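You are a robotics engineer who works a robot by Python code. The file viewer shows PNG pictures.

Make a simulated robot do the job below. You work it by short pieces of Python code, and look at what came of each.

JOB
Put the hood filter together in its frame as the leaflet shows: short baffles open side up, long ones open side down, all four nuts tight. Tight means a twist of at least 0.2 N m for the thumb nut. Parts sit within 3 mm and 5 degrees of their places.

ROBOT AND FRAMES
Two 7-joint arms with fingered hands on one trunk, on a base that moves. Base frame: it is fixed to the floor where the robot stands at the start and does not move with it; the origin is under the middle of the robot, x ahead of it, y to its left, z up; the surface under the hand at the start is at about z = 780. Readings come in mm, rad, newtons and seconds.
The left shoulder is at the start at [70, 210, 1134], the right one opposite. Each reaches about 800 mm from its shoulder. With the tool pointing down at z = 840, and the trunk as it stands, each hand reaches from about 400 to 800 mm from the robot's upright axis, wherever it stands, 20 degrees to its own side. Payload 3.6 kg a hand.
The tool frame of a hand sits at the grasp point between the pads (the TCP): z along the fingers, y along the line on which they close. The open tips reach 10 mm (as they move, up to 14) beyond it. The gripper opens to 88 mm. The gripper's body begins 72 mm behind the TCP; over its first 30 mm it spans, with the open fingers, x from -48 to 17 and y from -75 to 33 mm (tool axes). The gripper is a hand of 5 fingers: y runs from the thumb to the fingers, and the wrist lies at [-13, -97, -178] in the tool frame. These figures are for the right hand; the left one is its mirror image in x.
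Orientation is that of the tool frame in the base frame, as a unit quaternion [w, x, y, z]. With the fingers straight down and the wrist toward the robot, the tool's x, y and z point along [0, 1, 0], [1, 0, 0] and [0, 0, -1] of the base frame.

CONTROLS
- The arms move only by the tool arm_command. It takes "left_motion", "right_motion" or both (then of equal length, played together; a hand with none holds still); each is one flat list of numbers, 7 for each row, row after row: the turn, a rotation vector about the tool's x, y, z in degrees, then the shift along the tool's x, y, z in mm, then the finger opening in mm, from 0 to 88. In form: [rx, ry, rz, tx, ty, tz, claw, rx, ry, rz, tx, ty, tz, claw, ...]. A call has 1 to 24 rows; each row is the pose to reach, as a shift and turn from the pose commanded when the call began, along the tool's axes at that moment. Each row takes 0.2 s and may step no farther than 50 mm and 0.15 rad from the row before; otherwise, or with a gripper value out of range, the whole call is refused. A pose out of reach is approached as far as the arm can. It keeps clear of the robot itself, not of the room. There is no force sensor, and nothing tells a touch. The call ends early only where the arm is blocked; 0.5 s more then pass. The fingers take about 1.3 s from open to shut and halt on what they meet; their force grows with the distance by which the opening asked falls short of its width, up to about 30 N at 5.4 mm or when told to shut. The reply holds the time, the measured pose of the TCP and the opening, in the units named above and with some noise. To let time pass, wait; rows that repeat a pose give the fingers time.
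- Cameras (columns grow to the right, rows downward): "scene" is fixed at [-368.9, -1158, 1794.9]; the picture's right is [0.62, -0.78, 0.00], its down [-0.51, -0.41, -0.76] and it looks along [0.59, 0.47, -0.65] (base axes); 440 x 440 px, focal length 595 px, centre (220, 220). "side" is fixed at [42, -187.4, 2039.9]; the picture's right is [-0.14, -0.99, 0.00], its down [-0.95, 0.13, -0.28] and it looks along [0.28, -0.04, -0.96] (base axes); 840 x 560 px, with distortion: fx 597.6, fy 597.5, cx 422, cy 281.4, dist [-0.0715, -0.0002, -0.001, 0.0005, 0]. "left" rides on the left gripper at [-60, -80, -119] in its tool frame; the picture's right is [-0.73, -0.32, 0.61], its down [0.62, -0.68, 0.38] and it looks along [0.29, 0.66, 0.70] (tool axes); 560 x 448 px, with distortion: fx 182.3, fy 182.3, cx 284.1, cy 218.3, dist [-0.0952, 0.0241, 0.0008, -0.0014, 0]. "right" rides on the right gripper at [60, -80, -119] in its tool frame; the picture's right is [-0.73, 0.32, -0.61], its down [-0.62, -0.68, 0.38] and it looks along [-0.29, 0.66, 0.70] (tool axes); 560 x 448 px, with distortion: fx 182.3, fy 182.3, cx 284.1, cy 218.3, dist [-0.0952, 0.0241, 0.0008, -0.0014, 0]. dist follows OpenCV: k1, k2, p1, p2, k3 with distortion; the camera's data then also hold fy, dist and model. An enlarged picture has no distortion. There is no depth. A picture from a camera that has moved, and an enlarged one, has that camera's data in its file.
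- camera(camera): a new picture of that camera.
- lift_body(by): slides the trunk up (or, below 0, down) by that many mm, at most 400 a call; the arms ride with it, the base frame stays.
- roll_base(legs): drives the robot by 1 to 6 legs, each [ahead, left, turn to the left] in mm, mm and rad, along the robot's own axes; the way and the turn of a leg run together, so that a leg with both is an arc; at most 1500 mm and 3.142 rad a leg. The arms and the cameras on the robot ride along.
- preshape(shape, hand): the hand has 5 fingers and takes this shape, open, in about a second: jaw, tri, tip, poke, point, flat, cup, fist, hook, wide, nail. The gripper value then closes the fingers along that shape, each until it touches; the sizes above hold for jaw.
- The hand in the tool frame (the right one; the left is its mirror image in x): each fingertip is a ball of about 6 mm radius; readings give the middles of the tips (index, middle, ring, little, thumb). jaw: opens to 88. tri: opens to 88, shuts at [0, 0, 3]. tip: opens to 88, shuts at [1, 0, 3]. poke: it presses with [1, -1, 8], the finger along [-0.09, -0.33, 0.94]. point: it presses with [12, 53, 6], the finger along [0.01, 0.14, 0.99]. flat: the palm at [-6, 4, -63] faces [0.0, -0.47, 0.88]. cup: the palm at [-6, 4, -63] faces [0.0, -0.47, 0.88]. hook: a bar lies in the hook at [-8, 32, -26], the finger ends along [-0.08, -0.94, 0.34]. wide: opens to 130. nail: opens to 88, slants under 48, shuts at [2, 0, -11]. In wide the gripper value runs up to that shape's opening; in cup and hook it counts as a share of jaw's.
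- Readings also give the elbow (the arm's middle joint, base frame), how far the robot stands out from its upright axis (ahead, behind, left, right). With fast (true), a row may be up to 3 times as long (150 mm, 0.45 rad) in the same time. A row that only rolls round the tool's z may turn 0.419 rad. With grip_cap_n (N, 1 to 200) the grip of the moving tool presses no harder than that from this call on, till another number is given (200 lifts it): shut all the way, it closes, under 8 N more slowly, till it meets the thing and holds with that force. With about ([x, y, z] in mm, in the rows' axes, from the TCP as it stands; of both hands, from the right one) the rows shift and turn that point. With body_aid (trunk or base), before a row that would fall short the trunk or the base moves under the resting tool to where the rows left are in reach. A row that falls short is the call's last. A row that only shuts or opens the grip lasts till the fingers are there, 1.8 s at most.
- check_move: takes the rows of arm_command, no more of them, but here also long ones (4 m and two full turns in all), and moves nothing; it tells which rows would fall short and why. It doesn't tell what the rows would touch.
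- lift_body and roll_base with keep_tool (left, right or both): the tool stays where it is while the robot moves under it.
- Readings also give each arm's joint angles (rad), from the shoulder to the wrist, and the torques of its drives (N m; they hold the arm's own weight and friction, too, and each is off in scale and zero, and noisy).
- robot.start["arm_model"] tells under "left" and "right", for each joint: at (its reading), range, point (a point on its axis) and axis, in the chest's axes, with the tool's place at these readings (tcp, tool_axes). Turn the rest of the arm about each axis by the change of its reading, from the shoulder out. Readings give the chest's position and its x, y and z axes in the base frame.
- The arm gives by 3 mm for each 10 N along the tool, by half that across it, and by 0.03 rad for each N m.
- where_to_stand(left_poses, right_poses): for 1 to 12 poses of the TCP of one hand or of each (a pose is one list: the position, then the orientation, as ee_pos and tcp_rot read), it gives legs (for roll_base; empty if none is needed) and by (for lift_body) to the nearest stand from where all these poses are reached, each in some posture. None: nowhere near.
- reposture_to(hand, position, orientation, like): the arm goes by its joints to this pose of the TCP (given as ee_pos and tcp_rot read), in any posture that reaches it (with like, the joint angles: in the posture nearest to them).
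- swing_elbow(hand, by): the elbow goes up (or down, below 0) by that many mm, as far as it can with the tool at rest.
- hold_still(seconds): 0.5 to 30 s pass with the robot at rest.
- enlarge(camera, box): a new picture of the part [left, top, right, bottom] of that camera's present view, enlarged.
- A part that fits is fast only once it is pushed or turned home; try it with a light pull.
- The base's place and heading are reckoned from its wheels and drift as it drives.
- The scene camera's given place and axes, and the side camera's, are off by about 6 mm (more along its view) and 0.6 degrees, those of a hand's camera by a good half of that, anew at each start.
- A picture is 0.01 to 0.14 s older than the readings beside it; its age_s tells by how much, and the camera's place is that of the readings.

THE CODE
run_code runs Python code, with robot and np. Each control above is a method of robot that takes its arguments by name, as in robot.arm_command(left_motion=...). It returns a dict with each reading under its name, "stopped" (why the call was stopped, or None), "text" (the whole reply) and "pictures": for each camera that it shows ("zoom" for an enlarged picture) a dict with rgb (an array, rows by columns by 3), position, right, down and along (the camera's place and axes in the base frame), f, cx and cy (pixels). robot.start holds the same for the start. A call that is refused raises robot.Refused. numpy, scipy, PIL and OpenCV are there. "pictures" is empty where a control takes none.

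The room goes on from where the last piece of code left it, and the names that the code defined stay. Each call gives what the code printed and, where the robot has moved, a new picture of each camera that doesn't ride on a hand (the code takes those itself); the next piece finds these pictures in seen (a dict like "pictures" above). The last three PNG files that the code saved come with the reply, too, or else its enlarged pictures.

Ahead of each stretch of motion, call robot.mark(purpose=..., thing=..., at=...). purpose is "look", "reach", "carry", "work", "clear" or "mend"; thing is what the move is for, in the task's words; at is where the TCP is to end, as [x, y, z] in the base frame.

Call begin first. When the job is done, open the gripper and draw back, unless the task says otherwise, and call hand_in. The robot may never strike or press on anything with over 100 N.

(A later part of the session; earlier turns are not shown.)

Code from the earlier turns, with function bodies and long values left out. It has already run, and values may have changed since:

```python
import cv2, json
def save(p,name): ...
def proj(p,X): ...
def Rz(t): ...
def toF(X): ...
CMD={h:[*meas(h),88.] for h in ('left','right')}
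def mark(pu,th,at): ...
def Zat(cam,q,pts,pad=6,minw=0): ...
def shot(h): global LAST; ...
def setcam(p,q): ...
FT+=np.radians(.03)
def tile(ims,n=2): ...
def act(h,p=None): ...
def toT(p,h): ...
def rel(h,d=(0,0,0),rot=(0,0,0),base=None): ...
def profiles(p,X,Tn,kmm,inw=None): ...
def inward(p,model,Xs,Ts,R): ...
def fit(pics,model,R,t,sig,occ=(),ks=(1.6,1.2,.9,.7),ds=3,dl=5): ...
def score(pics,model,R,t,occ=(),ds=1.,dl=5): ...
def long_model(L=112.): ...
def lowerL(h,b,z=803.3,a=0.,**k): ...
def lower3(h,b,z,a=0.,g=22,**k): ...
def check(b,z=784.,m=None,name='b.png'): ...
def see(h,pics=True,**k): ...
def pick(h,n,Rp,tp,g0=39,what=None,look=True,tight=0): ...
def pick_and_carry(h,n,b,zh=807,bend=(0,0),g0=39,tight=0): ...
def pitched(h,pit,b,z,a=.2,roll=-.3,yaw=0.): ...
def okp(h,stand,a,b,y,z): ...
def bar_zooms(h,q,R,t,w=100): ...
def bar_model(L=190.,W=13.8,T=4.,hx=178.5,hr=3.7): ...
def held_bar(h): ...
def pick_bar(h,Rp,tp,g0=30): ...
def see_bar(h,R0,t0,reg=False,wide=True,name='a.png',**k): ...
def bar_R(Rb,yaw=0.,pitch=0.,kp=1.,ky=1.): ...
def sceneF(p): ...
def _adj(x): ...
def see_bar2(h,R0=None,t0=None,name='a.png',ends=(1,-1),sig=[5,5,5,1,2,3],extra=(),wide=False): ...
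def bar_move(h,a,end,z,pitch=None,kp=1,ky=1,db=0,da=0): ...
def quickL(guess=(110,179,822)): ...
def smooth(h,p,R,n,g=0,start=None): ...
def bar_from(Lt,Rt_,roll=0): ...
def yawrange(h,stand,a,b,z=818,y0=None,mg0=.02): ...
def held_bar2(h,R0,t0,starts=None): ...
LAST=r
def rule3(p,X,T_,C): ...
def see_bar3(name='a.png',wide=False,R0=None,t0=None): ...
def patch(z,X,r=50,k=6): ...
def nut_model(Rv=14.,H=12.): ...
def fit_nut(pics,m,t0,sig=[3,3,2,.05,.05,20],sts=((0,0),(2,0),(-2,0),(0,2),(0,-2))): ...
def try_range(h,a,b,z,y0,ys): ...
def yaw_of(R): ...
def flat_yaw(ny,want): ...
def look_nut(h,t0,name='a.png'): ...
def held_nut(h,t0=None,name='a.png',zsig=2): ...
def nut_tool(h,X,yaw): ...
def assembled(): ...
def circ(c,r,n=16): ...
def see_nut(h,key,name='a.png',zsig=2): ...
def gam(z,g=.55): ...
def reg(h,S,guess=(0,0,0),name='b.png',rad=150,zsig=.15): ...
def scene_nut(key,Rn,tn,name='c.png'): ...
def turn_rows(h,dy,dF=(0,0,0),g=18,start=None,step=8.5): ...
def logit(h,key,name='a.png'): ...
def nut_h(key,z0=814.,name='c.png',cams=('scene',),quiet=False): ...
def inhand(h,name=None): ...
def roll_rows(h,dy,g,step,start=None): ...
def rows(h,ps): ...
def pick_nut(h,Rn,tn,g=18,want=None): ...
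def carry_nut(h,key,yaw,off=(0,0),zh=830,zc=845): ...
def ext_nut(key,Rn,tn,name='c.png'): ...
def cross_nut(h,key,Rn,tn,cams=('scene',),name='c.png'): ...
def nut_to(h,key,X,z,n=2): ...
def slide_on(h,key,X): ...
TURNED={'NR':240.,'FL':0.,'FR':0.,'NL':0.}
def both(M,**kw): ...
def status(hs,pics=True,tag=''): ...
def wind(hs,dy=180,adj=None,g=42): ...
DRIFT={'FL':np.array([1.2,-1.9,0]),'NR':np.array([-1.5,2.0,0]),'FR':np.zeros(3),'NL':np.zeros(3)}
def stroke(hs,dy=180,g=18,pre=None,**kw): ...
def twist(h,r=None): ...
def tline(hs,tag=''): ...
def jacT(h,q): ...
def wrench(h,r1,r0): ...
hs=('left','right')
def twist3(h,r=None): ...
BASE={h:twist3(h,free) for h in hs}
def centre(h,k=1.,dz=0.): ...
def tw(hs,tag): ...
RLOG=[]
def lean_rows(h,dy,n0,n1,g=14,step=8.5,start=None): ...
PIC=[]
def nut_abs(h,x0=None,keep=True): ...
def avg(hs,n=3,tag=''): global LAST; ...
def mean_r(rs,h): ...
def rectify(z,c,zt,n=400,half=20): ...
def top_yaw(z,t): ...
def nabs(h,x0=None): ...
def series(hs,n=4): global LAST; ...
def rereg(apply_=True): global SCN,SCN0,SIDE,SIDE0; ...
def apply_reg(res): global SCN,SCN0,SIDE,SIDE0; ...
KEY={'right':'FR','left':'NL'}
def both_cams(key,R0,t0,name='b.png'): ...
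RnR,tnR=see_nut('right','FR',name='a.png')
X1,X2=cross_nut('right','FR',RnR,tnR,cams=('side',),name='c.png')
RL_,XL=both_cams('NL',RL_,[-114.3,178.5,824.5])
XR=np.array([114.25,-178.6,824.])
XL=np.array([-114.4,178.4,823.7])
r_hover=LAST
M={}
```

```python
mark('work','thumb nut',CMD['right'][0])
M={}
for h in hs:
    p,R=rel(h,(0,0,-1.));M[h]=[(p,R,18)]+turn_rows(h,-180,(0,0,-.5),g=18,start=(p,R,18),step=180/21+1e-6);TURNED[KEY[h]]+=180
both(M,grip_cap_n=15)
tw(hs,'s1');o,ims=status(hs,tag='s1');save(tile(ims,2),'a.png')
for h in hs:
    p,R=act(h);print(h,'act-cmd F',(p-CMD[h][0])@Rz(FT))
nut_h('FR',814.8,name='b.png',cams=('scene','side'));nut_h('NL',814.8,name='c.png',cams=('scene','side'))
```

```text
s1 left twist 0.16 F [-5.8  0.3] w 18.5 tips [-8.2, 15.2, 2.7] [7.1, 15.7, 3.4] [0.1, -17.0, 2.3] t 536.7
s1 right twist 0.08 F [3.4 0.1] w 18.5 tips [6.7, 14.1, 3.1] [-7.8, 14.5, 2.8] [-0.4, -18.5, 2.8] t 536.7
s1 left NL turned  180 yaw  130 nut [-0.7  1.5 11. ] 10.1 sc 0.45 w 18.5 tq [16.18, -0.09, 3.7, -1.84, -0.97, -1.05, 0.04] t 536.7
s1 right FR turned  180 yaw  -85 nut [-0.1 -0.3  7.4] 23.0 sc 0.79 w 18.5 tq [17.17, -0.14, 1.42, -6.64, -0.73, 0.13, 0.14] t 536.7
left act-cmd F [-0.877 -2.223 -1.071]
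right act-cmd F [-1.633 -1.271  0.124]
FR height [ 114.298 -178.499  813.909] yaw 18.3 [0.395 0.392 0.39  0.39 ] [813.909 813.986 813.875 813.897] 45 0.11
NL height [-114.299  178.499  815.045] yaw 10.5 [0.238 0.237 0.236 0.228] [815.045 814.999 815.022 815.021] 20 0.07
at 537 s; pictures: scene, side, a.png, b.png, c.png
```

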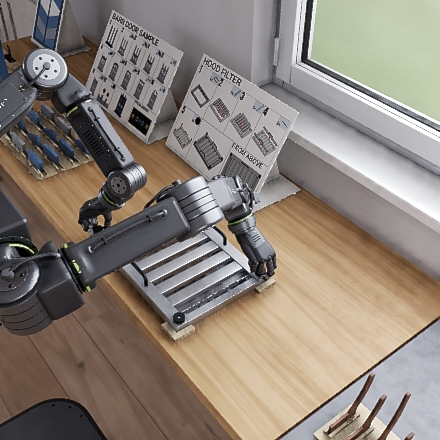

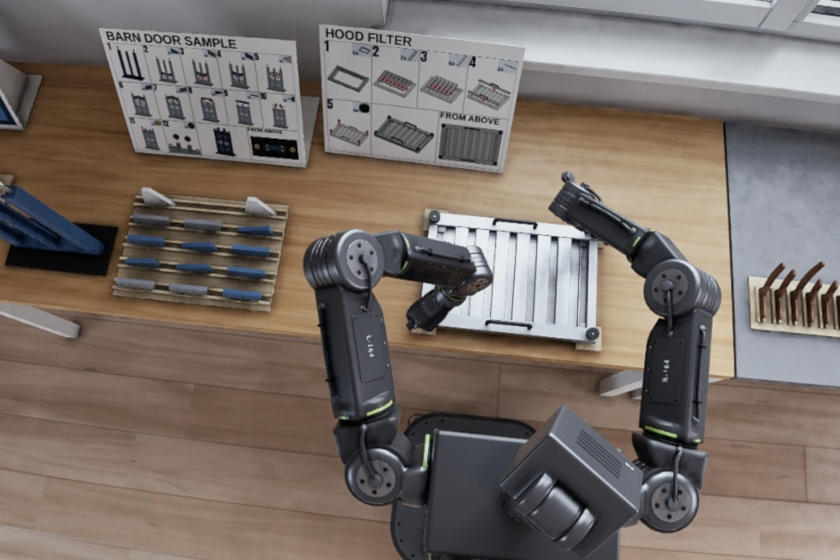

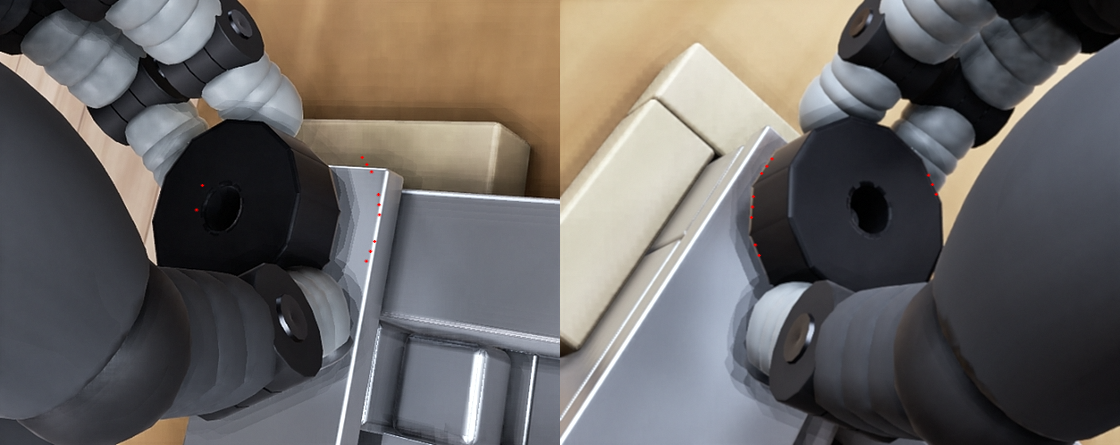

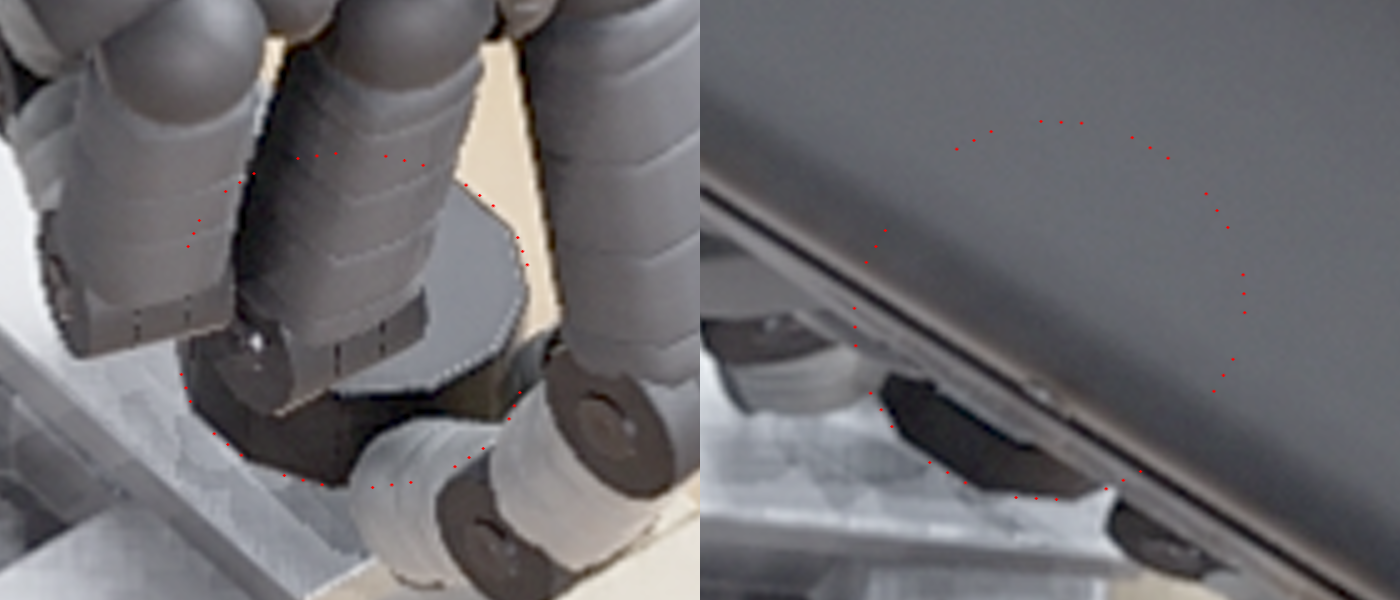

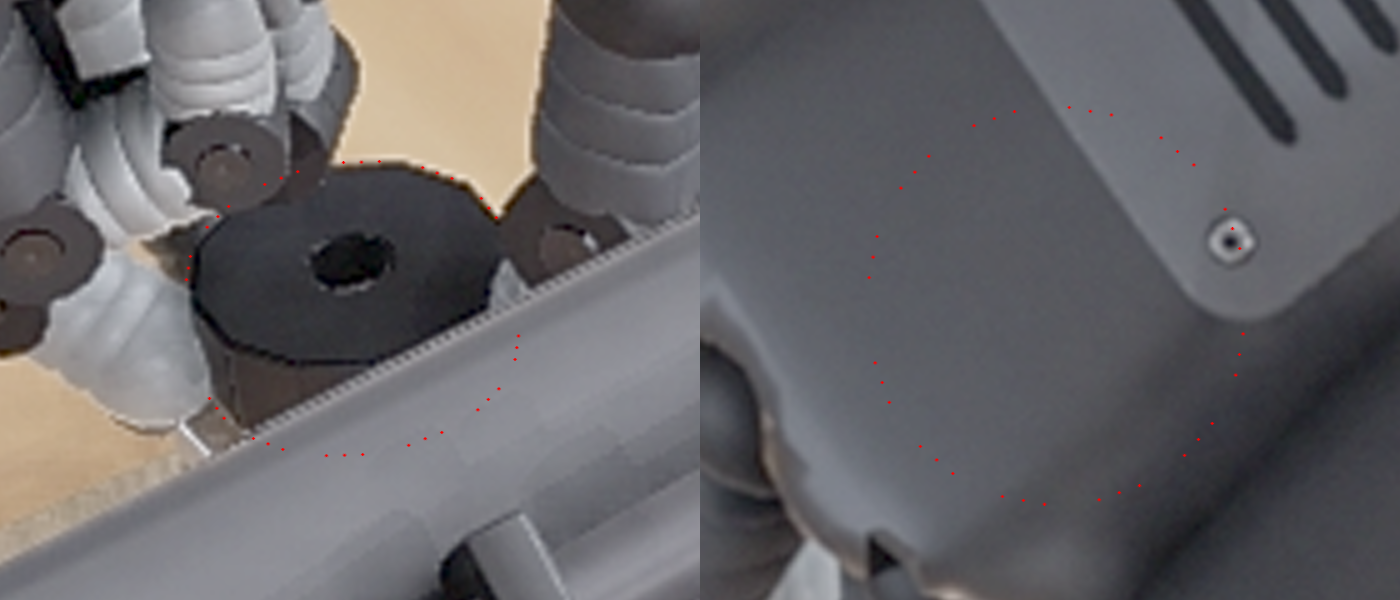

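```python
series(hs,4);ld=RLOG[-4:]
save(tile([nabs('left',(1,2)),nabs('right',(0,0))],2),'a.png')
both({h:[(CMD[h][0],CMD[h][1],42)] for h in hs});series(hs,3);fr=RLOG[-3:]
for h in hs:
    print(h,'loaded-free',(np.mean([twist3(h,r) for r in ld],0)-np.mean([twist3(h,r) for r in fr],0)).round(3),'free',np.mean([twist3(h,r) for r in fr],0).round(3))
    print(mean_r(ld,h)[h+'_joint torques']-mean_r(fr,h)[h+'_joint torques'],wrench(h,mean_r(ld,h),mean_r(fr,h))[0])
save(tile([nabs('left',(1,2)),nabs('right',(0,0))],2),'b.png')
```

```text
left 536.7 [-5.82  0.29  0.16] w 18.5 [-8.2, 15.2, 2.7] [7.1, 15.7, 3.4] [0.1, -17.0, 2.3] dp [ 1.9 -1.6  0.7] dr [-0.07  0.36  0.38]
left 537.2 [-4.81 -0.21  0.07] w 19.2 [-7.2, 15.7, 3.4] [7.1, 15.7, 3.4] [0.1, -17.0, 2.3] dp [ 1.7 -1.5  0.6] dr [-0.04  0.25  0.49]
left 537.7 [-5.25  0.19  0.09] w 18.1 [-7.9, 15.1, 4.2] [6.2, 15.6, 3.6] [0.1, -17.0, 2.3] dp [ 1.8 -1.5  0.5] dr [-0.04  0.25  0.49]
left 538.2 [-4.45 -0.37  0.09] w 18.7 [-6.9, 16.2, 4.2] [8.4, 16.2, 3.9] [0.1, -17.0, 2.3] dp [ 1.6 -1.5  0.6] dr [-0.04  0.25  0.49]
right 536.7 [3.44 0.07 0.08] w 18.5 [6.7, 14.1, 3.1] [-7.8, 14.5, 2.8] [-0.4, -18.5, 2.8] dp [-2.2  1.4 -0.9] dr [ 0.09  0.29 -0.23]
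right 537.2 [3.07 0.03 0.04] w 19.0 [6.6, 15.0, 3.0] [-7.8, 14.5, 2.8] [-0.8, -18.3, 2.6] dp [-2.3  1.4 -0.9] dr [-0.03  0.3  -0.23]
right 537.7 [3.09 0.66 0.06] w 19.0 [7.1, 14.0, 3.0] [-7.8, 14.5, 2.8] [-1.0, -18.2, 2.6] dp [-2.4  1.3 -0.8] dr [ 0.09  0.29 -0.23]
right 538.2 [3.35 0.19 0.03] w 18.2 [7.1, 14.0, 3.0] [-7.8, 14.5, 2.8] [-0.3, -17.8, 2.6] dp [-2.5  1.4 -0.8] dr [-0.03  0.3  -0.23]
left nut [3.3 0.4 8.3] in hand [ 3.9 22.6 24.6 27.5 27.7] sc [0.68 0.56 0.54 0.51 0.47] hand yaw 129.9 abs 6.0
   top face: in hand 24.7 conf 0.39 ABS 15.2
right nut [-0.2  0.4  8.3] in hand [22.  21.8 22.  21.6 22. ] sc [0.77 0.77 0.77 0.77 0.77] hand yaw -84.8 abs 13.3
   top face: in hand 22.0 conf 0.41 ABS 13.3
left 540.0 [-0.06  0.38  0.01] w 41.6 [-7.6, 26.5, 2.6] [8.0, 26.7, 3.2] [-0.5, -28.0, 3.7] dp [ 0.8 -1.7  1.7] dr [0.01 0.02 0.38]
left 540.5 [-0.03  0.43  0.02] w 41.6 [-7.6, 26.5, 2.6] [8.0, 26.7, 3.2] [-0.5, -28.0, 3.7] dp [ 0.9 -1.7  1.8] dr [0.01 0.02 0.38]
left 541.0 [0.18 0.52 0.  ] w 41.6 [-7.6, 26.5, 2.6] [8.0, 26.7, 3.2] [-0.5, -28.0, 3.7] dp [ 0.8 -1.7  1.7] dr [0.01 0.02 0.38]
right 540.0 [-0.18 -0.51  0.02] w 41.8 [7.1, 27.2, 3.6] [-6.8, 27.5, 4.1] [-0.5, -28.0, 2.9] dp [-2.3  0.7 -1.2] dr [ 0.18  0.05 -0.01]
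right 540.5 [-0.22 -0.59  0.01] w 41.5 [7.1, 27.2, 3.6] [-6.8, 27.5, 4.1] [-0.5, -28.0, 2.9] dp [-2.4  0.8 -1.1] dr [ 0.18  0.05 -0.01]
right 541.0 [-0.18 -0.51  0.02] w 41.5 [7.1, 27.2, 3.6] [-6.8, 27.5, 4.1] [-0.5, -28.0, 2.9] dp [-2.4  0.7 -1.1] dr [ 0.18  0.05 -0.01]
left loaded-free [-5.115 -0.468  0.093] free [0.178 3.436 0.076]
[ 0.923  0.402 -0.721 -1.092 -1.037 -0.263  0.081] [-4.868 -0.092  0.656  0.003 -0.023  0.11 ]
right loaded-free [3.435 0.776 0.038] free [-0.361  1.425 -0.05 ]
[ 1.487  0.836 -0.361 -1.804 -0.571  0.334  0.148] [ 3.892  1.354 -0.399  0.04  -0.032  0.054]
left nut [-0.1  0.8  8.3] in hand [12.3 10.3 24.3 15.1 29.6] sc [0.53 0.5  0.5  0.49 0.45] hand yaw 130.0 abs 27.6
   top face: in hand 26.6 conf 0.48 ABS 13.4
right nut [-1.2  1.9  8.3] in hand [20.1 15.   8.1 25.4 20.7] sc [0.79 0.76 0.71 0.7  0.69] hand yaw -85.0 abs 14.9
   top face: in hand 21.7 conf 0.68 ABS 13.2
at 541 s; pictures: scene, side, a.png, b.png
```

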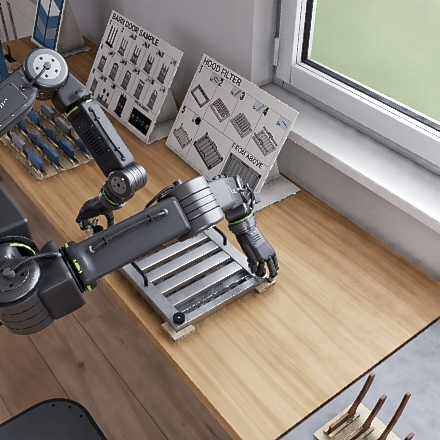

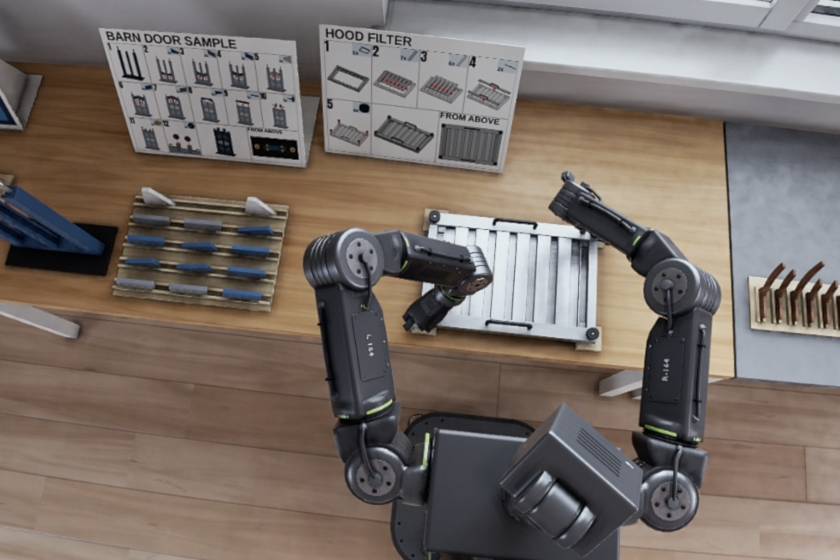

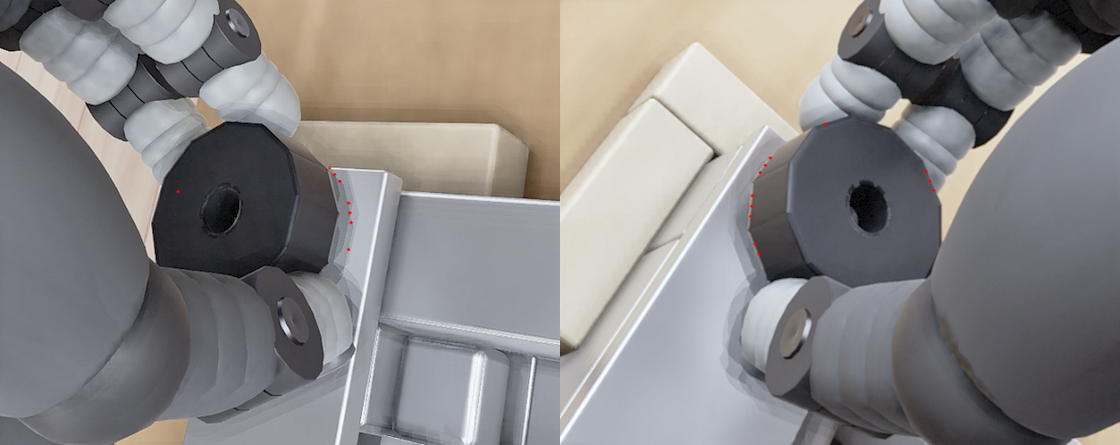

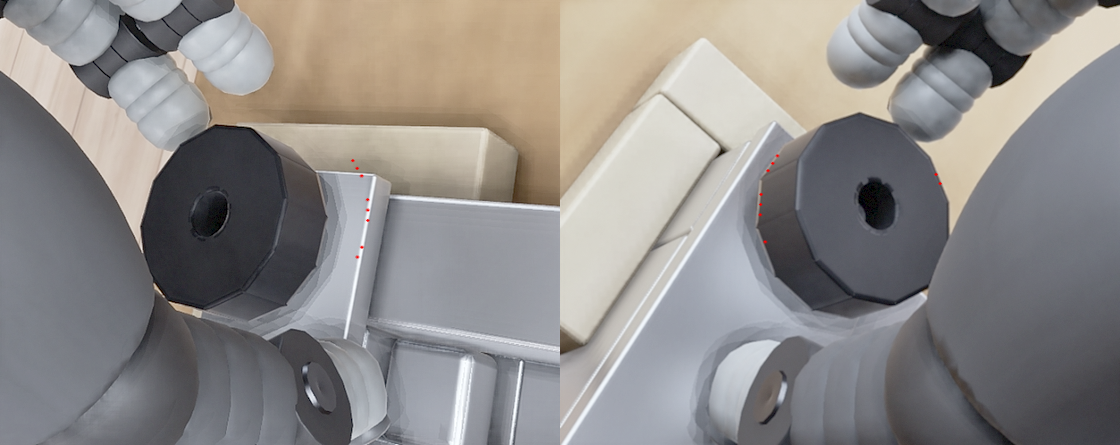

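```python
for h in hs: BASE[h]=np.mean([twist3(h,r) for r in fr],0)
DRIFT['NL']=np.array([-1.3,-1.1,1.2]);DRIFT['FR']=np.array([-.8,-1.,-.5])
M={}
for h,dz in (('left',1.3),('right',1.)):
    p0,R0,_=CMD[h];M[h]=[(p+[0,0,dz],R,g) for p,R,g in roll_rows(h,180,42,15)]
both(M)
def hole(h,zin=8.3,keep=True):
    """nut in the hand from its top face: centre (at the given depth), angle"""
    q=toT(shot(h),h);z=setcam(Zat(h,q,[[0,0,4]]),q);im=rectify(gam(z),[0,0],zin-10.4,n=500,half=25).astype(np.float32).mean(2);im=cv2.GaussianBlur(np.log(im+8),(0,0),1.6)
    gx=cv2.Sobel(im,cv2.CV_32F,1,0);gy=cv2.Sobel(im,cv2.CV_32F,0,1);best=(-1,)
    a=np.repeat(np.arange(12)*30.,5);s=np.tile(np.linspace(-2.6,2.6,5),12)
    C=np.stack(np.meshgrid(np.arange(-8,8.01,.25),np.arange(-7,9.01,.25)),-1).reshape(-1,2)
    for yw in range(0,30,2):
        t=np.radians(a+yw+15);n=np.c_[np.cos(t),np.sin(t)];P=12.9*n+s[:,None]*np.c_[-n[:,1],n[:,0]]
        U=np.round((C[:,None]+P[None]+25)*10-.5).astype(int);g=np.abs(gx[U[...,1],U[...,0]]*n[:,0]+gy[U[...,1],U[...,0]]*n[:,1]);sc=np.minimum(g,.35).mean(1)
        k=sc.argmax()
        if sc[k]>best[0]: best=(sc[k],C[k],yw)
    t=np.r_[best[1],zin];y,c=top_yaw(z,t);hy=yaw_of(act(h)[1])
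    if keep: PIC.append((h,LAST['t'],z,None,t,hy))
    print(h,KEY[h],'turned %d'%TURNED[KEY[h]],'nut',t[:2],'q %.2f'%best[0],'in hand %.1f'%y,'conf %.2f'%c,'yaw %.1f'%hy,'ABS %.1f'%((hy-y)%30),'TCP',toF(act(h)[0]).round(1))
    out=gam(z)['rgb'].copy()
    for u,v in proj(z,circ(t-[0,0,10.4],13.1)): cv2.circle(out,(int(u),int(v)),1,(255,0,0),-1)
    return t,out
o=[hole(h) for h in hs];save(tile([k[1] for k in o],2),'a.png')
both_cams('NL',RL_,[-114.3,178.5,814.8]);nut_h('FR',814.8,name='c.png',cams=('side',))
```

```text
left NL turned 180 nut [0.5  3.75] q 0.35 in hand 27.4 conf 0.47 yaw -50.0 ABS 12.6 TCP [-111.9  177.9  822.9]
right FR turned 180 nut [0.75 0.75] q 0.33 in hand 22.5 conf 0.59 yaw 94.9 ABS 12.4 TCP [ 116.8 -179.9  819. ]
NL fixed cams [-114.175  178.708  814.803] off [0.125 0.208] [0.6 0.6 0.6 0.6] 69 0.14 [0.1  0.12 0.15]
FR height [ 114.297 -178.504  814.105] yaw 11.6 [0.579 0.579 0.579 0.577] [814.105 814.069 813.998 814.008] 28 0.11
at 544 s; pictures: scene, side, a.png, b.png, c.png
```

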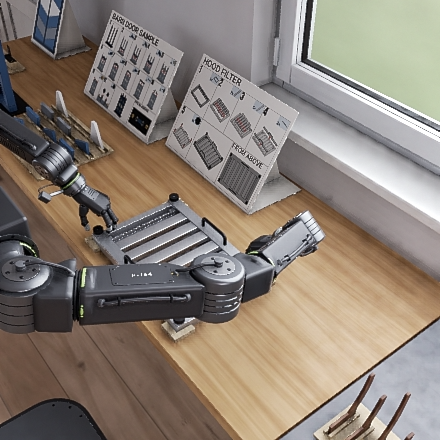

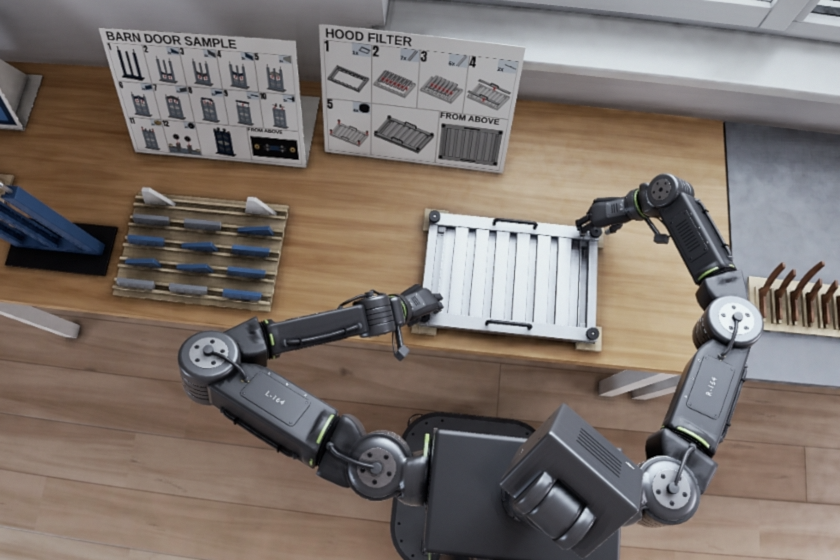

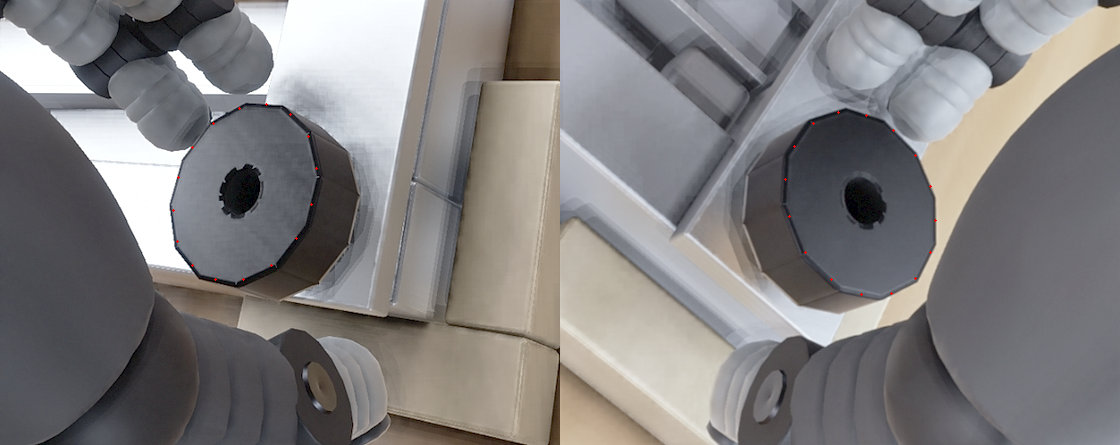

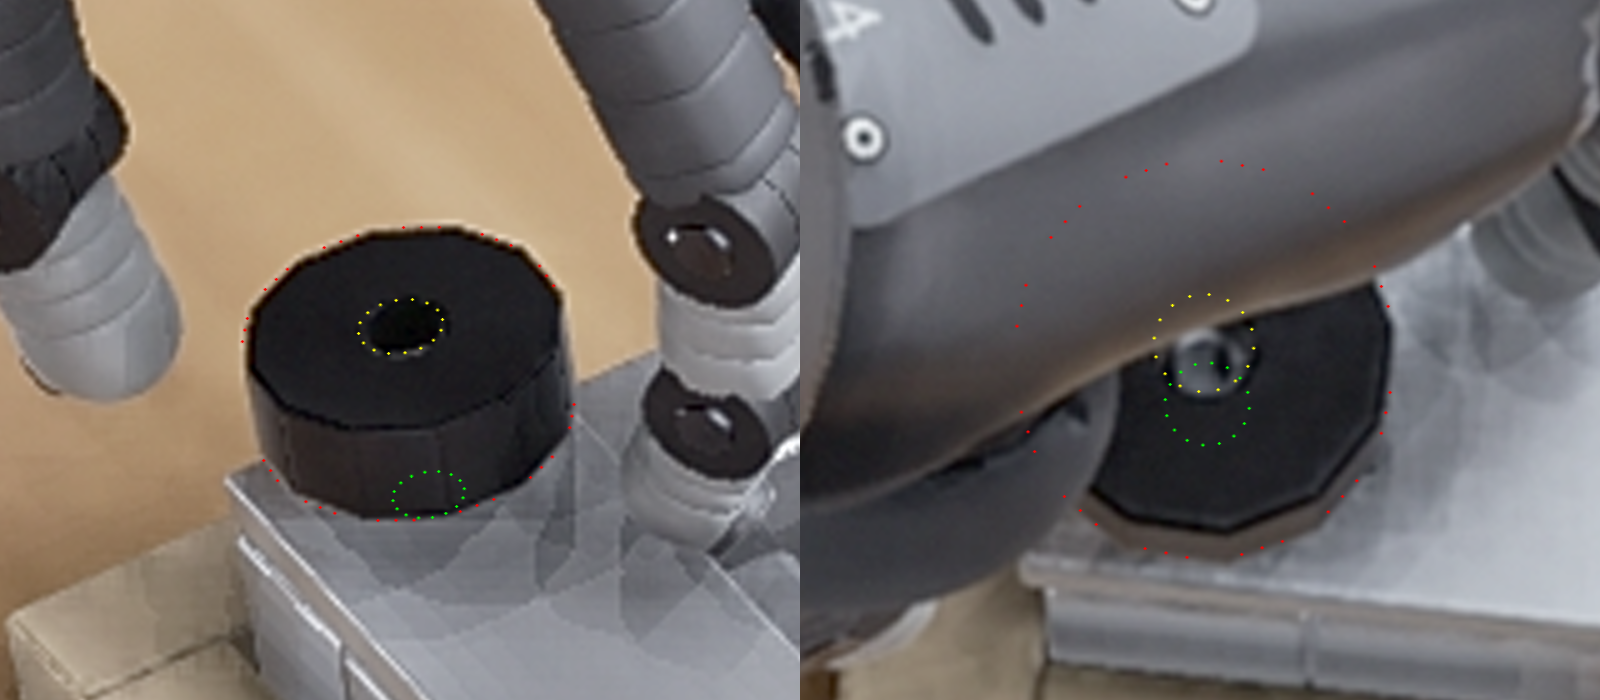

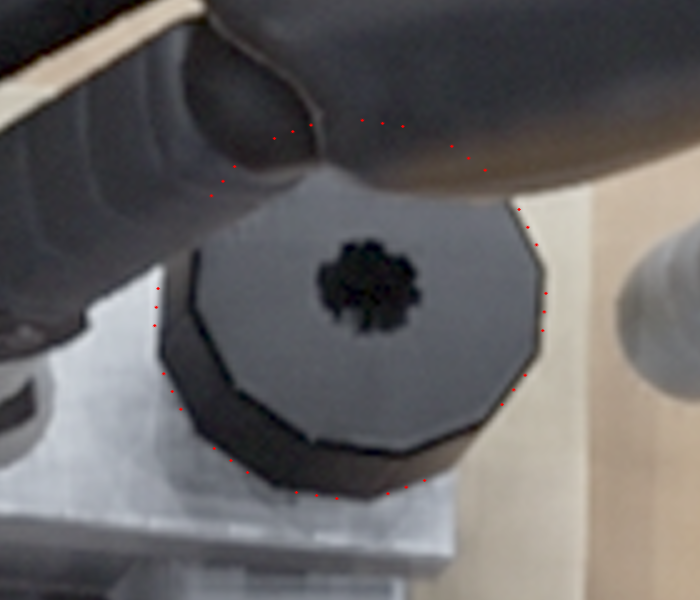

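```python
CALD=[]
def cyc(pre=None,n=1,cap=12,dy=180,back=True,pic='a.png'):
    stroke(hs,dy=dy,g=18,pre=pre,grip_cap_n=cap);series(hs,n)
    for r in RLOG[-n:]:
        for h in hs: CALD.append((h,TURNED[KEY[h]],*(twist3(h,r)-BASE[h])))
    o=[hole(h) for h in hs]
    if back:
        wind(hs,dy=dy,adj={h:-DRIFT[KEY[h]]*dy/180 for h in hs});o+=[hole(h) for h in hs]
    if pic: save(tile([k[1] for k in o],2),pic)
    return o
def toolF(h,d):
    return (CMD[h][1]@np.array(d,float))@Rz(FT)
pre={'left':toolF('left',[1,.7,0]),'right':toolF('right',[0,-.3,-1.5])}
for h in hs: CMD[h]=list(CMD[h])
cyc(pre=pre,n=2,pic='a.png');cyc(n=1,pic='b.png')
both_cams('NL',RL_,[-114.3,178.5,813.8],name=None);nut_h('FR',813.8,name='c.png',cams=('side',))
```

```text
left 549.7 [-10.69   1.65   0.23] w 20.5 [-7.1, 16.9, 2.6] [8.3, 14.4, 2.5] [0.1, -15.9, 2.3] dp [ 4.2 -1.3  2.9] dr [-0.16  0.22  0.38]
left 550.2 [-10.38   2.5    0.17] w 20.5 [-7.1, 16.9, 2.6] [8.3, 14.4, 2.5] [0.1, -15.9, 2.3] dp [ 4.2 -1.2  2.9] dr [-0.27  0.19  0.49]
right 549.7 [3.11 2.92 0.06] w 20.2 [7.0, 14.6, 3.6] [-6.5, 14.3, 2.6] [-0.5, -18.5, 2.2] dp [-2.6 -0.7 -1.5] dr [ 0.44  0.38 -0.23]
right 550.2 [2.78 3.23 0.03] w 19.4 [7.2, 14.7, 2.7] [-8.2, 13.4, 2.6] [-1.2, -17.4, 2.0] dp [-2.6 -0.8 -1.5] dr [ 0.31  0.27 -0.12]
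left NL turned 360 nut [1.25 3.  ] q 0.28 in hand 28.3 conf 0.44 yaw 129.8 ABS 11.5 TCP [-114.5  175.2  822.6]
right FR turned 360 nut [1.25 0.  ] q 0.24 in hand 21.5 conf 0.60 yaw -84.9 ABS 13.6 TCP [ 114.2 -182.   819.6]
left NL turned 360 nut [-1.25  3.  ] q 0.35 in hand 29.7 conf 0.51 yaw -49.7 ABS 10.5 TCP [-109.   177.7  821. ]
right FR turned 360 nut [ 1.75 -0.5 ] q 0.34 in hand 21.5 conf 0.61 yaw 94.8 ABS 13.3 TCP [ 117.3 -180.3  822.6]
left 560.7 [-5.43  0.96  0.11] w 18.8 [-7.6, 15.9, 3.5] [8.7, 13.9, 3.6] [-0.4, -17.3, 3.5] dp [ 3.3 -1.3  2.4] dr [-0.1   0.47  0.16]
right 560.7 [2.77 1.18 0.01] w 19.4 [6.7, 14.6, 3.1] [-8.2, 14.3, 3.4] [-0.8, -17.6, 1.9] dp [-3.1 -0.1 -2.1] dr [-0.04  0.19 -0.23]
left NL turned 540 nut [1.25 2.25] q 0.27 in hand 1.3 conf 0.45 yaw 130.1 ABS 8.8 TCP [-113.3  176.   821.3]
right FR turned 540 nut [ 2.5  -1.25] q 0.26 in hand 19.8 conf 0.53 yaw -85.0 ABS 15.2 TCP [ 115.7 -181.7  821.1]
left NL turned 540 nut [-1.25  3.  ] q 0.35 in hand 1.7 conf 0.53 yaw -50.0 ABS 8.2 TCP [-109.4  177.7  821.7]
right FR turned 540 nut [2.5  1.25] q 0.34 in hand 20.3 conf 0.60 yaw 94.8 ABS 14.4 TCP [ 119.1 -180.8  820. ]
NL fixed cams [-114.195  178.869  813.709] off [0.105 0.369] [0.61 0.61 0.61 0.61] 70 0.14 [0.11 0.14 0.16]
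FR height [ 114.297 -178.505  812.7  ] yaw 1.3 [0.6   0.591 0.59  0.589] [812.7   812.794 812.835 812.835] 29 0.09
at 566 s; pictures: scene, side, a.png, b.png, c.png
```

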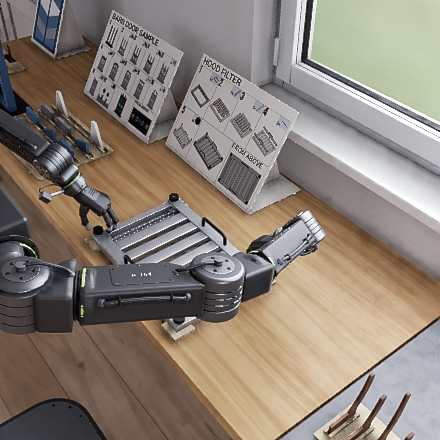

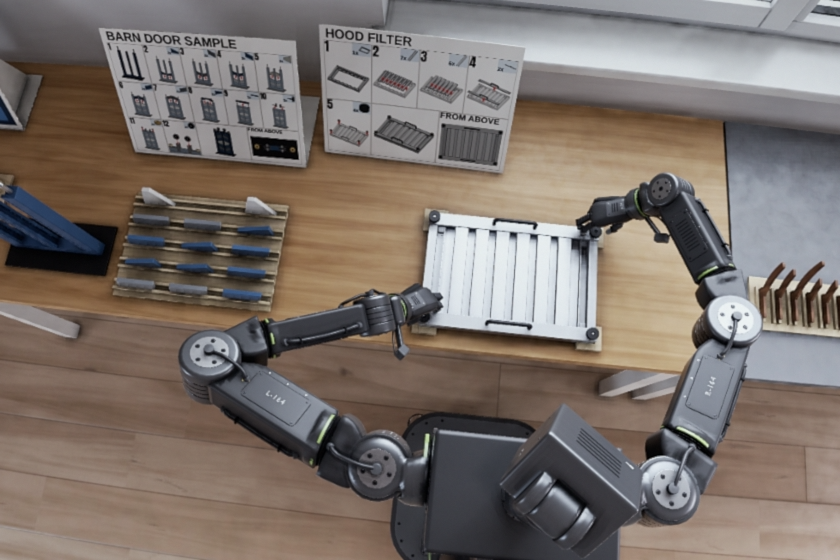

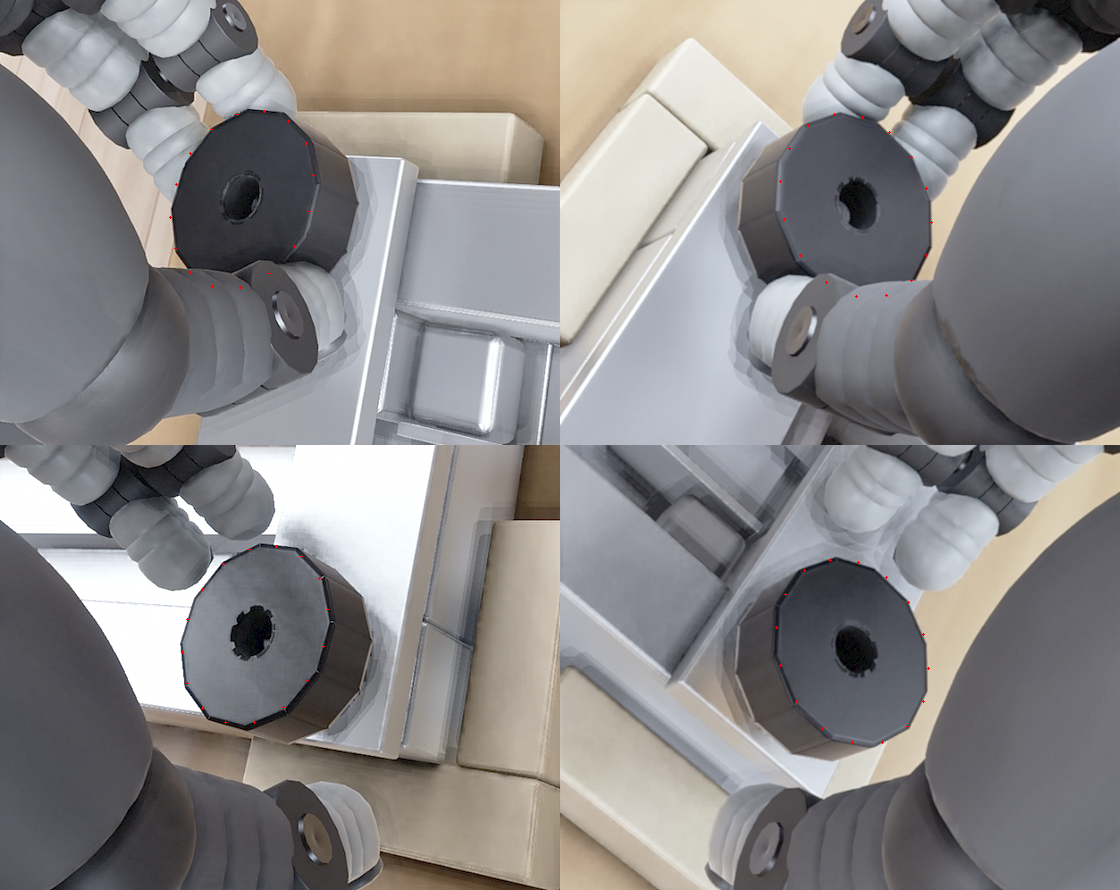

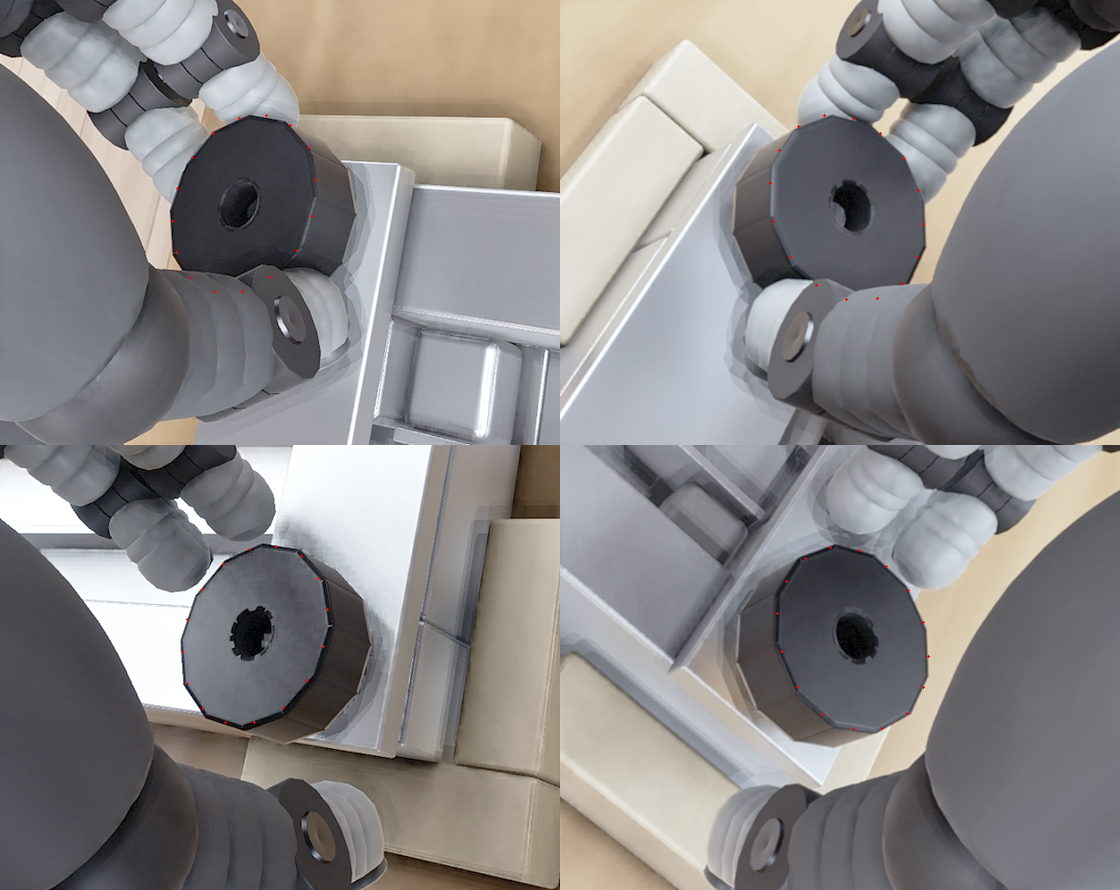

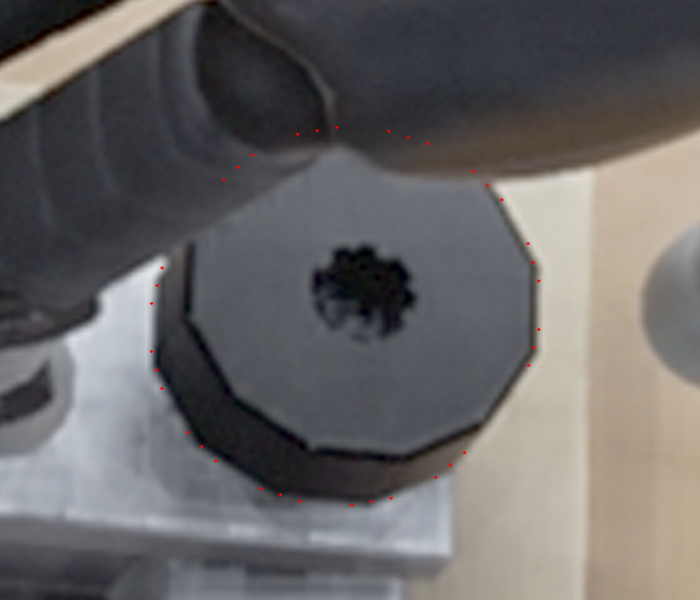

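```python
for h in hs:
    rs=[r for r in RLOG if r[h+'_gripper_width']>35]+[r_hover]
    seen_={};
    for r in rs: seen_[(r['t'])]=r
    rs=list(seen_.values())
    Js=np.array([jacT(h,r[h+'_joint angles']) for r in rs]);T=np.array([r[h+'_joint torques'] for r in rs])
    for j in (4,5):
        A=np.c_[Js[:,j,3],Js[:,j,4],np.ones(len(rs))]
        x,*_=np.linalg.lstsq(A[:,[0,2]],T[:,j],rcond=None);res_=A[:,[0,2]]@x-T[:,j]
        x3,*_=np.linalg.lstsq(A,T[:,j],rcond=None)
        print(h,'joint',j+1,'G*s %.3f zero %.3f'%tuple(x),'rms %.3f'%res_.std(),'| with y',x3.round(3),'range',A[:,0].min().round(2),A[:,0].max().round(2),len(rs))
    print('  t7 free',T[:,6].mean().round(3),T[:,6].std().round(3))
for r in (RLOG[-3],RLOG[-1]):
    print(jacT('left',r['left_joint angles'])[:,:3].T,r['left_joint torques'])
print(mean_r(fr,'left'))
```

```text
left joint 5 G*s -0.711 zero 0.009 rms 0.034 | with y [-0.721 -0.022  0.002] range -0.68 0.73 9
left joint 6 G*s -0.650 zero -0.056 rms 0.020 | with y [-0.648 -0.008 -0.056] range -0.93 0.94 9
  t7 free -0.027 0.014
right joint 5 G*s -0.314 zero 0.064 rms 0.018 | with y [-0.313  0.022  0.058] range -0.94 0.73 14
right joint 6 G*s -0.356 zero 0.002 rms 0.025 | with y [-0.358  0.025  0.004] range -0.99 0.74 14
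  t7 free -0.024 0.011
[[-0.221 -0.135  0.171  0.275  0.182  0.067 -0.032]
 [-0.186  0.11  -0.329  0.223  0.068 -0.168  0.01 ]
 [-0.304 -0.014 -0.13   0.018 -0.024  0.095 -0.008]] [17.16, 0.73, 3.31, -2.65, -1.77, -1.75, 0.15]
[[-0.218 -0.133  0.172  0.275  0.183  0.065 -0.032]
 [-0.185  0.108 -0.329  0.224  0.066 -0.169  0.01 ]
 [-0.305 -0.015 -0.129  0.021 -0.023  0.095 -0.008]] [17.13, -0.08, 4.18, -1.76, -0.79, -1.23, 0.07]
{'left_joint angles': [1.957, 0.337, -2.428, 1.92, 2.03, -1.389, -2.808], 'left_joint torques': array([14.71 , -0.207,  4.643, -0.763,  0.22 , -0.667, -0.023])}
at 566 s; pictures: none, as the robot has not moved
```

```python
GS={'left':(.711,.650,.009,-.056,-.027),'right':(.314,.356,.064,.002,-.024)};G0=.385
def twist4(h,r=None):
    r=r or LAST;J=jacT(h,r[h+'_joint angles'])[4:];u=np.array([0,181.,-97]);u/=np.linalg.norm(u);g5,g6,z5,z6,z7=GS[h];t=np.array(r[h+'_joint torques'])[4:]
    t=np.array([(t[0]-z5)*G0/g5+G0*J[0,3],(t[1]-z6)*G0/g6+G0*J[1,3],t[2]-z7]);return np.linalg.solve(np.c_[J[:,0],J[:,:3]@u,J[:,5]],t)
twist3_old=twist3;twist3=twist4;BASE={h:np.zeros(3) for h in hs}
seen_={r['t']:r for r in RLOG}
for h in hs:
    print(h)
    for t_,r in sorted(seen_.items()):
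        if r[h+'_gripper_width']<35: print('  ',t_,twist4(h,r).round(2),r[h+'_gripper_width'],r[h+'_fingertips'][4][0])
DRIFT['NL']=DRIFT['NL']+[-1.,-.9,0];DRIFT['FR']=DRIFT['FR']+[-1.3,-.3,0]
cyc(pre={'left':toolF('left',[-.3,0,0]),'right':toolF('right',[.5,.3,-.3])},n=1,cap=10,pic='a.png');cyc(n=1,cap=10,pic='b.png')
both_cams('NL',RL_,[-114.3,178.5,812.8],name=None);nut_h('FR',812.5,name=None,cams=('side',))
```

```text
left
   470.8 [-4.06 -0.47 -0.02] 16.2 0.0
   471.8 [-1.81  0.74 -0.05] 15.9 2.7
   473.3 [-2.74 -0.52  0.05] 16.1 1.3
   473.8 [-2.12  0.27 -0.05] 13.6 1.6
   474.3 [-2.95 -0.86  0.04] 15.1 1.1
   475.9 [ 0.22  0.7  -0.03] 15.2 2.3
   476.5 [-0.38  0.38  0.02] 15.1 0.6
   477.0 [-0.34  0.22  0.01] 15.1 0.6
   479.0 [-1.81  1.29  0.13] 14.6 0.0
   479.6 [-0.78  0.77  0.01] 14.9 1.5
   480.2 [-1.19  0.22  0.04] 13.5 1.0
   480.8 [-1.38 -0.71 -0.  ] 13.7 1.2
   482.1 [-3.1  -0.62  0.04] 14.4 2.3
   482.6 [-3.95 -0.88  0.02] 11.4 0.7
   483.1 [-3.12 -0.58  0.06] 15.1 -0.3
   489.6 [-0.08  0.45  0.09] 21.9 -2.8
   490.1 [0.07 0.69 0.09] 21.8 -2.8
   490.7 [-0.17  0.28  0.15] 21.9 -2.6
   491.9 [-5.75 -0.3   0.14] 19.3 1.2
   492.4 [-4.99 -0.24  0.11] 19.1 1.2
   492.9 [-4.91 -0.33  0.1 ] 18.9 1.2
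   493.9 [-5.83 -0.53  0.1 ] 18.6 1.2
   494.4 [-5.49 -0.48  0.1 ] 18.3 -0.1
   495.0 [-5.36 -0.48  0.07] 18.3 -0.1
   496.1 [-5.98 -0.76  0.  ] 18.3 -0.1
   496.6 [-5.99 -1.04  0.02] 18.9 -0.1
   497.1 [-6.82 -1.52  0.09] 18.5 -0.1
   500.9 [-5.55 -0.66  0.02] 17.2 -1.1
   501.4 [-3.8  -0.37 -0.  ] 17.2 -1.1
   508.8 [-3.85 -0.27 -0.02] 16.5 0.3
   509.3 [-4.22 -0.19  0.02] 16.5 0.3
   509.8 [-4.27 -0.19  0.01] 16.5 0.3
   510.6 [-5.66 -1.23  0.02] 15.2 -0.8
   511.2 [-5.35 -1.03 -0.03] 15.1 -0.8
   511.7 [-4.93 -0.98 -0.06] 15.1 -0.8
   512.9 [-4.14 -2.11  0.01] 15.6 -0.3
   513.4 [-3.29 -1.31  0.  ] 13.4 -0.3
   513.9 [-2.73 -1.25  0.05] 14.0 -0.3
   536.7 [-3.37 -0.03  0.05] 18.5 0.1
   537.2 [-2.87 -0.35 -0.01] 19.2 0.1
   537.7 [-3.13 -0.1  -0.01] 18.1 0.1
   538.2 [-2.61 -0.44  0.01] 18.7 0.1
   549.7 [-6.24  1.1   0.04] 20.5 0.1
   550.2 [-6.18  1.58 -0.02] 20.5 0.1
   560.7 [-3.21  0.61  0.01] 18.8 -0.4
right
   470.8 [-1.98 -0.4   0.05] 15.0 7.0
   471.8 [-5.83 -1.16  0.13] 15.0 3.0
   473.3 [-5.02  1.79  0.4 ] 4.8 8.9
   473.8 [-5.35  1.92  0.47] 4.8 8.9
   474.3 [-4.93  1.68  0.44] 4.8 8.9
   479.0 [-3.32  1.31  0.15] 17.4 -4.2
   479.6 [-0.58  1.22  0.1 ] 17.5 -3.2
   480.2 [-1.15  1.52  0.16] 16.8 -3.1
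   480.8 [-1.67  1.68  0.18] 17.1 -1.3
   482.1 [-5.11 -6.41  0.09] 13.2 12.1
   482.6 [-7.46 -6.75  0.07] 12.8 12.1
   483.1 [-7.61 -8.41  0.03] 12.2 12.7
   489.6 [-1.83  1.06  0.04] 19.3 -2.1
   490.1 [-1.41  0.7   0.06] 18.4 -0.6
   490.7 [-1.25  0.67  0.08] 18.4 -0.6
   491.9 [-3.7   3.27  0.1 ] 18.7 -2.1
   492.4 [-3.64  3.01  0.15] 19.5 -0.8
   492.9 [-3.22  3.    0.15] 19.3 -0.8
   493.9 [-7.14  1.19  0.18] 18.9 6.6
   494.4 [-8.39  0.74  0.16] 18.9 5.6
   495.0 [-8.67  0.89  0.14] 18.8 3.7
   496.1 [-13.19   2.68   0.06] 19.0 2.1
   496.6 [-12.74   1.64   0.14] 19.0 2.1
   497.1 [-12.1    1.62   0.09] 19.0 2.6
   508.8 [-8.01 -1.41  0.19] 19.2 -0.9
   509.3 [-8.1  -1.86  0.24] 19.1 -0.9
   509.8 [-7.97 -1.39  0.25] 20.1 0.1
   510.6 [-10.18  -1.57   0.27] 20.3 -1.8
   511.2 [-8.72 -1.44  0.27] 20.3 -1.8
   511.7 [-8.09 -1.19  0.24] 20.3 -1.8
   512.9 [-36.57   3.28   0.57] 10.8 0.6
   513.4 [-36.28   3.76   0.62] 13.2 0.0
   513.9 [-36.17   2.03   0.65] 13.1 0.0
   536.7 [4.23 0.95 0.02] 18.5 -0.4
   537.2 [ 3.83  0.88 -0.01] 19.0 -0.8
   537.7 [3.88 1.61 0.  ] 19.0 -1.0
   538.2 [ 4.17  1.09 -0.03] 18.2 -0.3
   549.7 [3.78 3.55 0.01] 20.2 -0.5
   550.2 [ 3.43  3.89 -0.02] 19.4 -1.2
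   560.7 [ 3.31  1.56 -0.02] 19.4 -0.8
left 571.8 [-3.08  0.48  0.02] w 19.2 [-7.3, 15.6, 3.6] [8.0, 12.1, 1.6] [0.2, -17.0, 1.9] dp [ 2.5 -0.5  1.8] dr [-0.23  0.55  0.49]
right 571.8 [3.47 3.87 0.03] w 19.7 [6.1, 15.3, 2.8] [-7.3, 13.0, 2.1] [0.3, -18.0, 3.4] dp [-3.2  0.6 -0.7] dr [-0.16  0.08 -0.01]
left NL turned 720 nut [0.25 2.  ] q 0.28 in hand 29.4 conf 0.49 yaw 129.9 ABS 10.5 TCP [-113.9  175.5  821.4]
right FR turned 720 nut [ 3.5 -1. ] q 0.26 in hand 18.8 conf 0.53 yaw -85.1 ABS 16.1 TCP [ 113.8 -181.2  818.7]
left NL turned 720 nut [-0.5  2.5] q 0.35 in hand 0.4 conf 0.50 yaw -49.8 ABS 9.7 TCP [-109.9  177.2  821.7]
right FR turned 720 nut [2.25 0.75] q 0.35 in hand 19.3 conf 0.59 yaw 94.8 ABS 15.5 TCP [ 116.3 -181.   819.3]
left 582.3 [-4.92  0.46 -0.01] w 20.1 [-6.3, 15.9, 3.4] [7.0, 13.3, 1.9] [0.1, -16.9, 1.0] dp [ 2.9 -1.3  1.3] dr [0.1  0.63 0.16]
right 582.3 [2.14 3.36 0.03] w 20.1 [7.2, 13.4, 3.4] [-7.7, 12.2, 1.7] [-0.9, -18.3, 1.3] dp [-2.  -1.4 -1. ] dr [-0.14  0.31 -0.23]
left NL turned 900 nut [0.  2.5] q 0.28 in hand 29.6 conf 0.47 yaw 130.2 ABS 10.6 TCP [-114.9  176.3  821.3]
right FR turned 900 nut [ 3. -1.] q 0.26 in hand 16.6 conf 0.49 yaw -84.8 ABS 18.5 TCP [ 114.4 -181.7  819.1]
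left NL turned 900 nut [-0.75  3.  ] q 0.35 in hand 0.2 conf 0.49 yaw -49.9 ABS 9.9 TCP [-109.7  178.7  820.4]
right FR turned 900 nut [ 1.75 -0.25] q 0.35 in hand 17.5 conf 0.63 yaw 95.0 ABS 17.5 TCP [ 117.6 -178.9  820. ]
NL fixed cams [-114.206  178.924  812.648] off [0.094 0.424] [0.62 0.62 0.62 0.62] 69 0.16 [0.11 0.14 0.16]
FR height [ 114.296 -178.504  811.798] yaw 22.8 [0.619 0.613 0.612 0.608] [811.798 811.754 811.669 811.641] 28 0.09
at 587 s; pictures: scene, side, a.png, b.png
```

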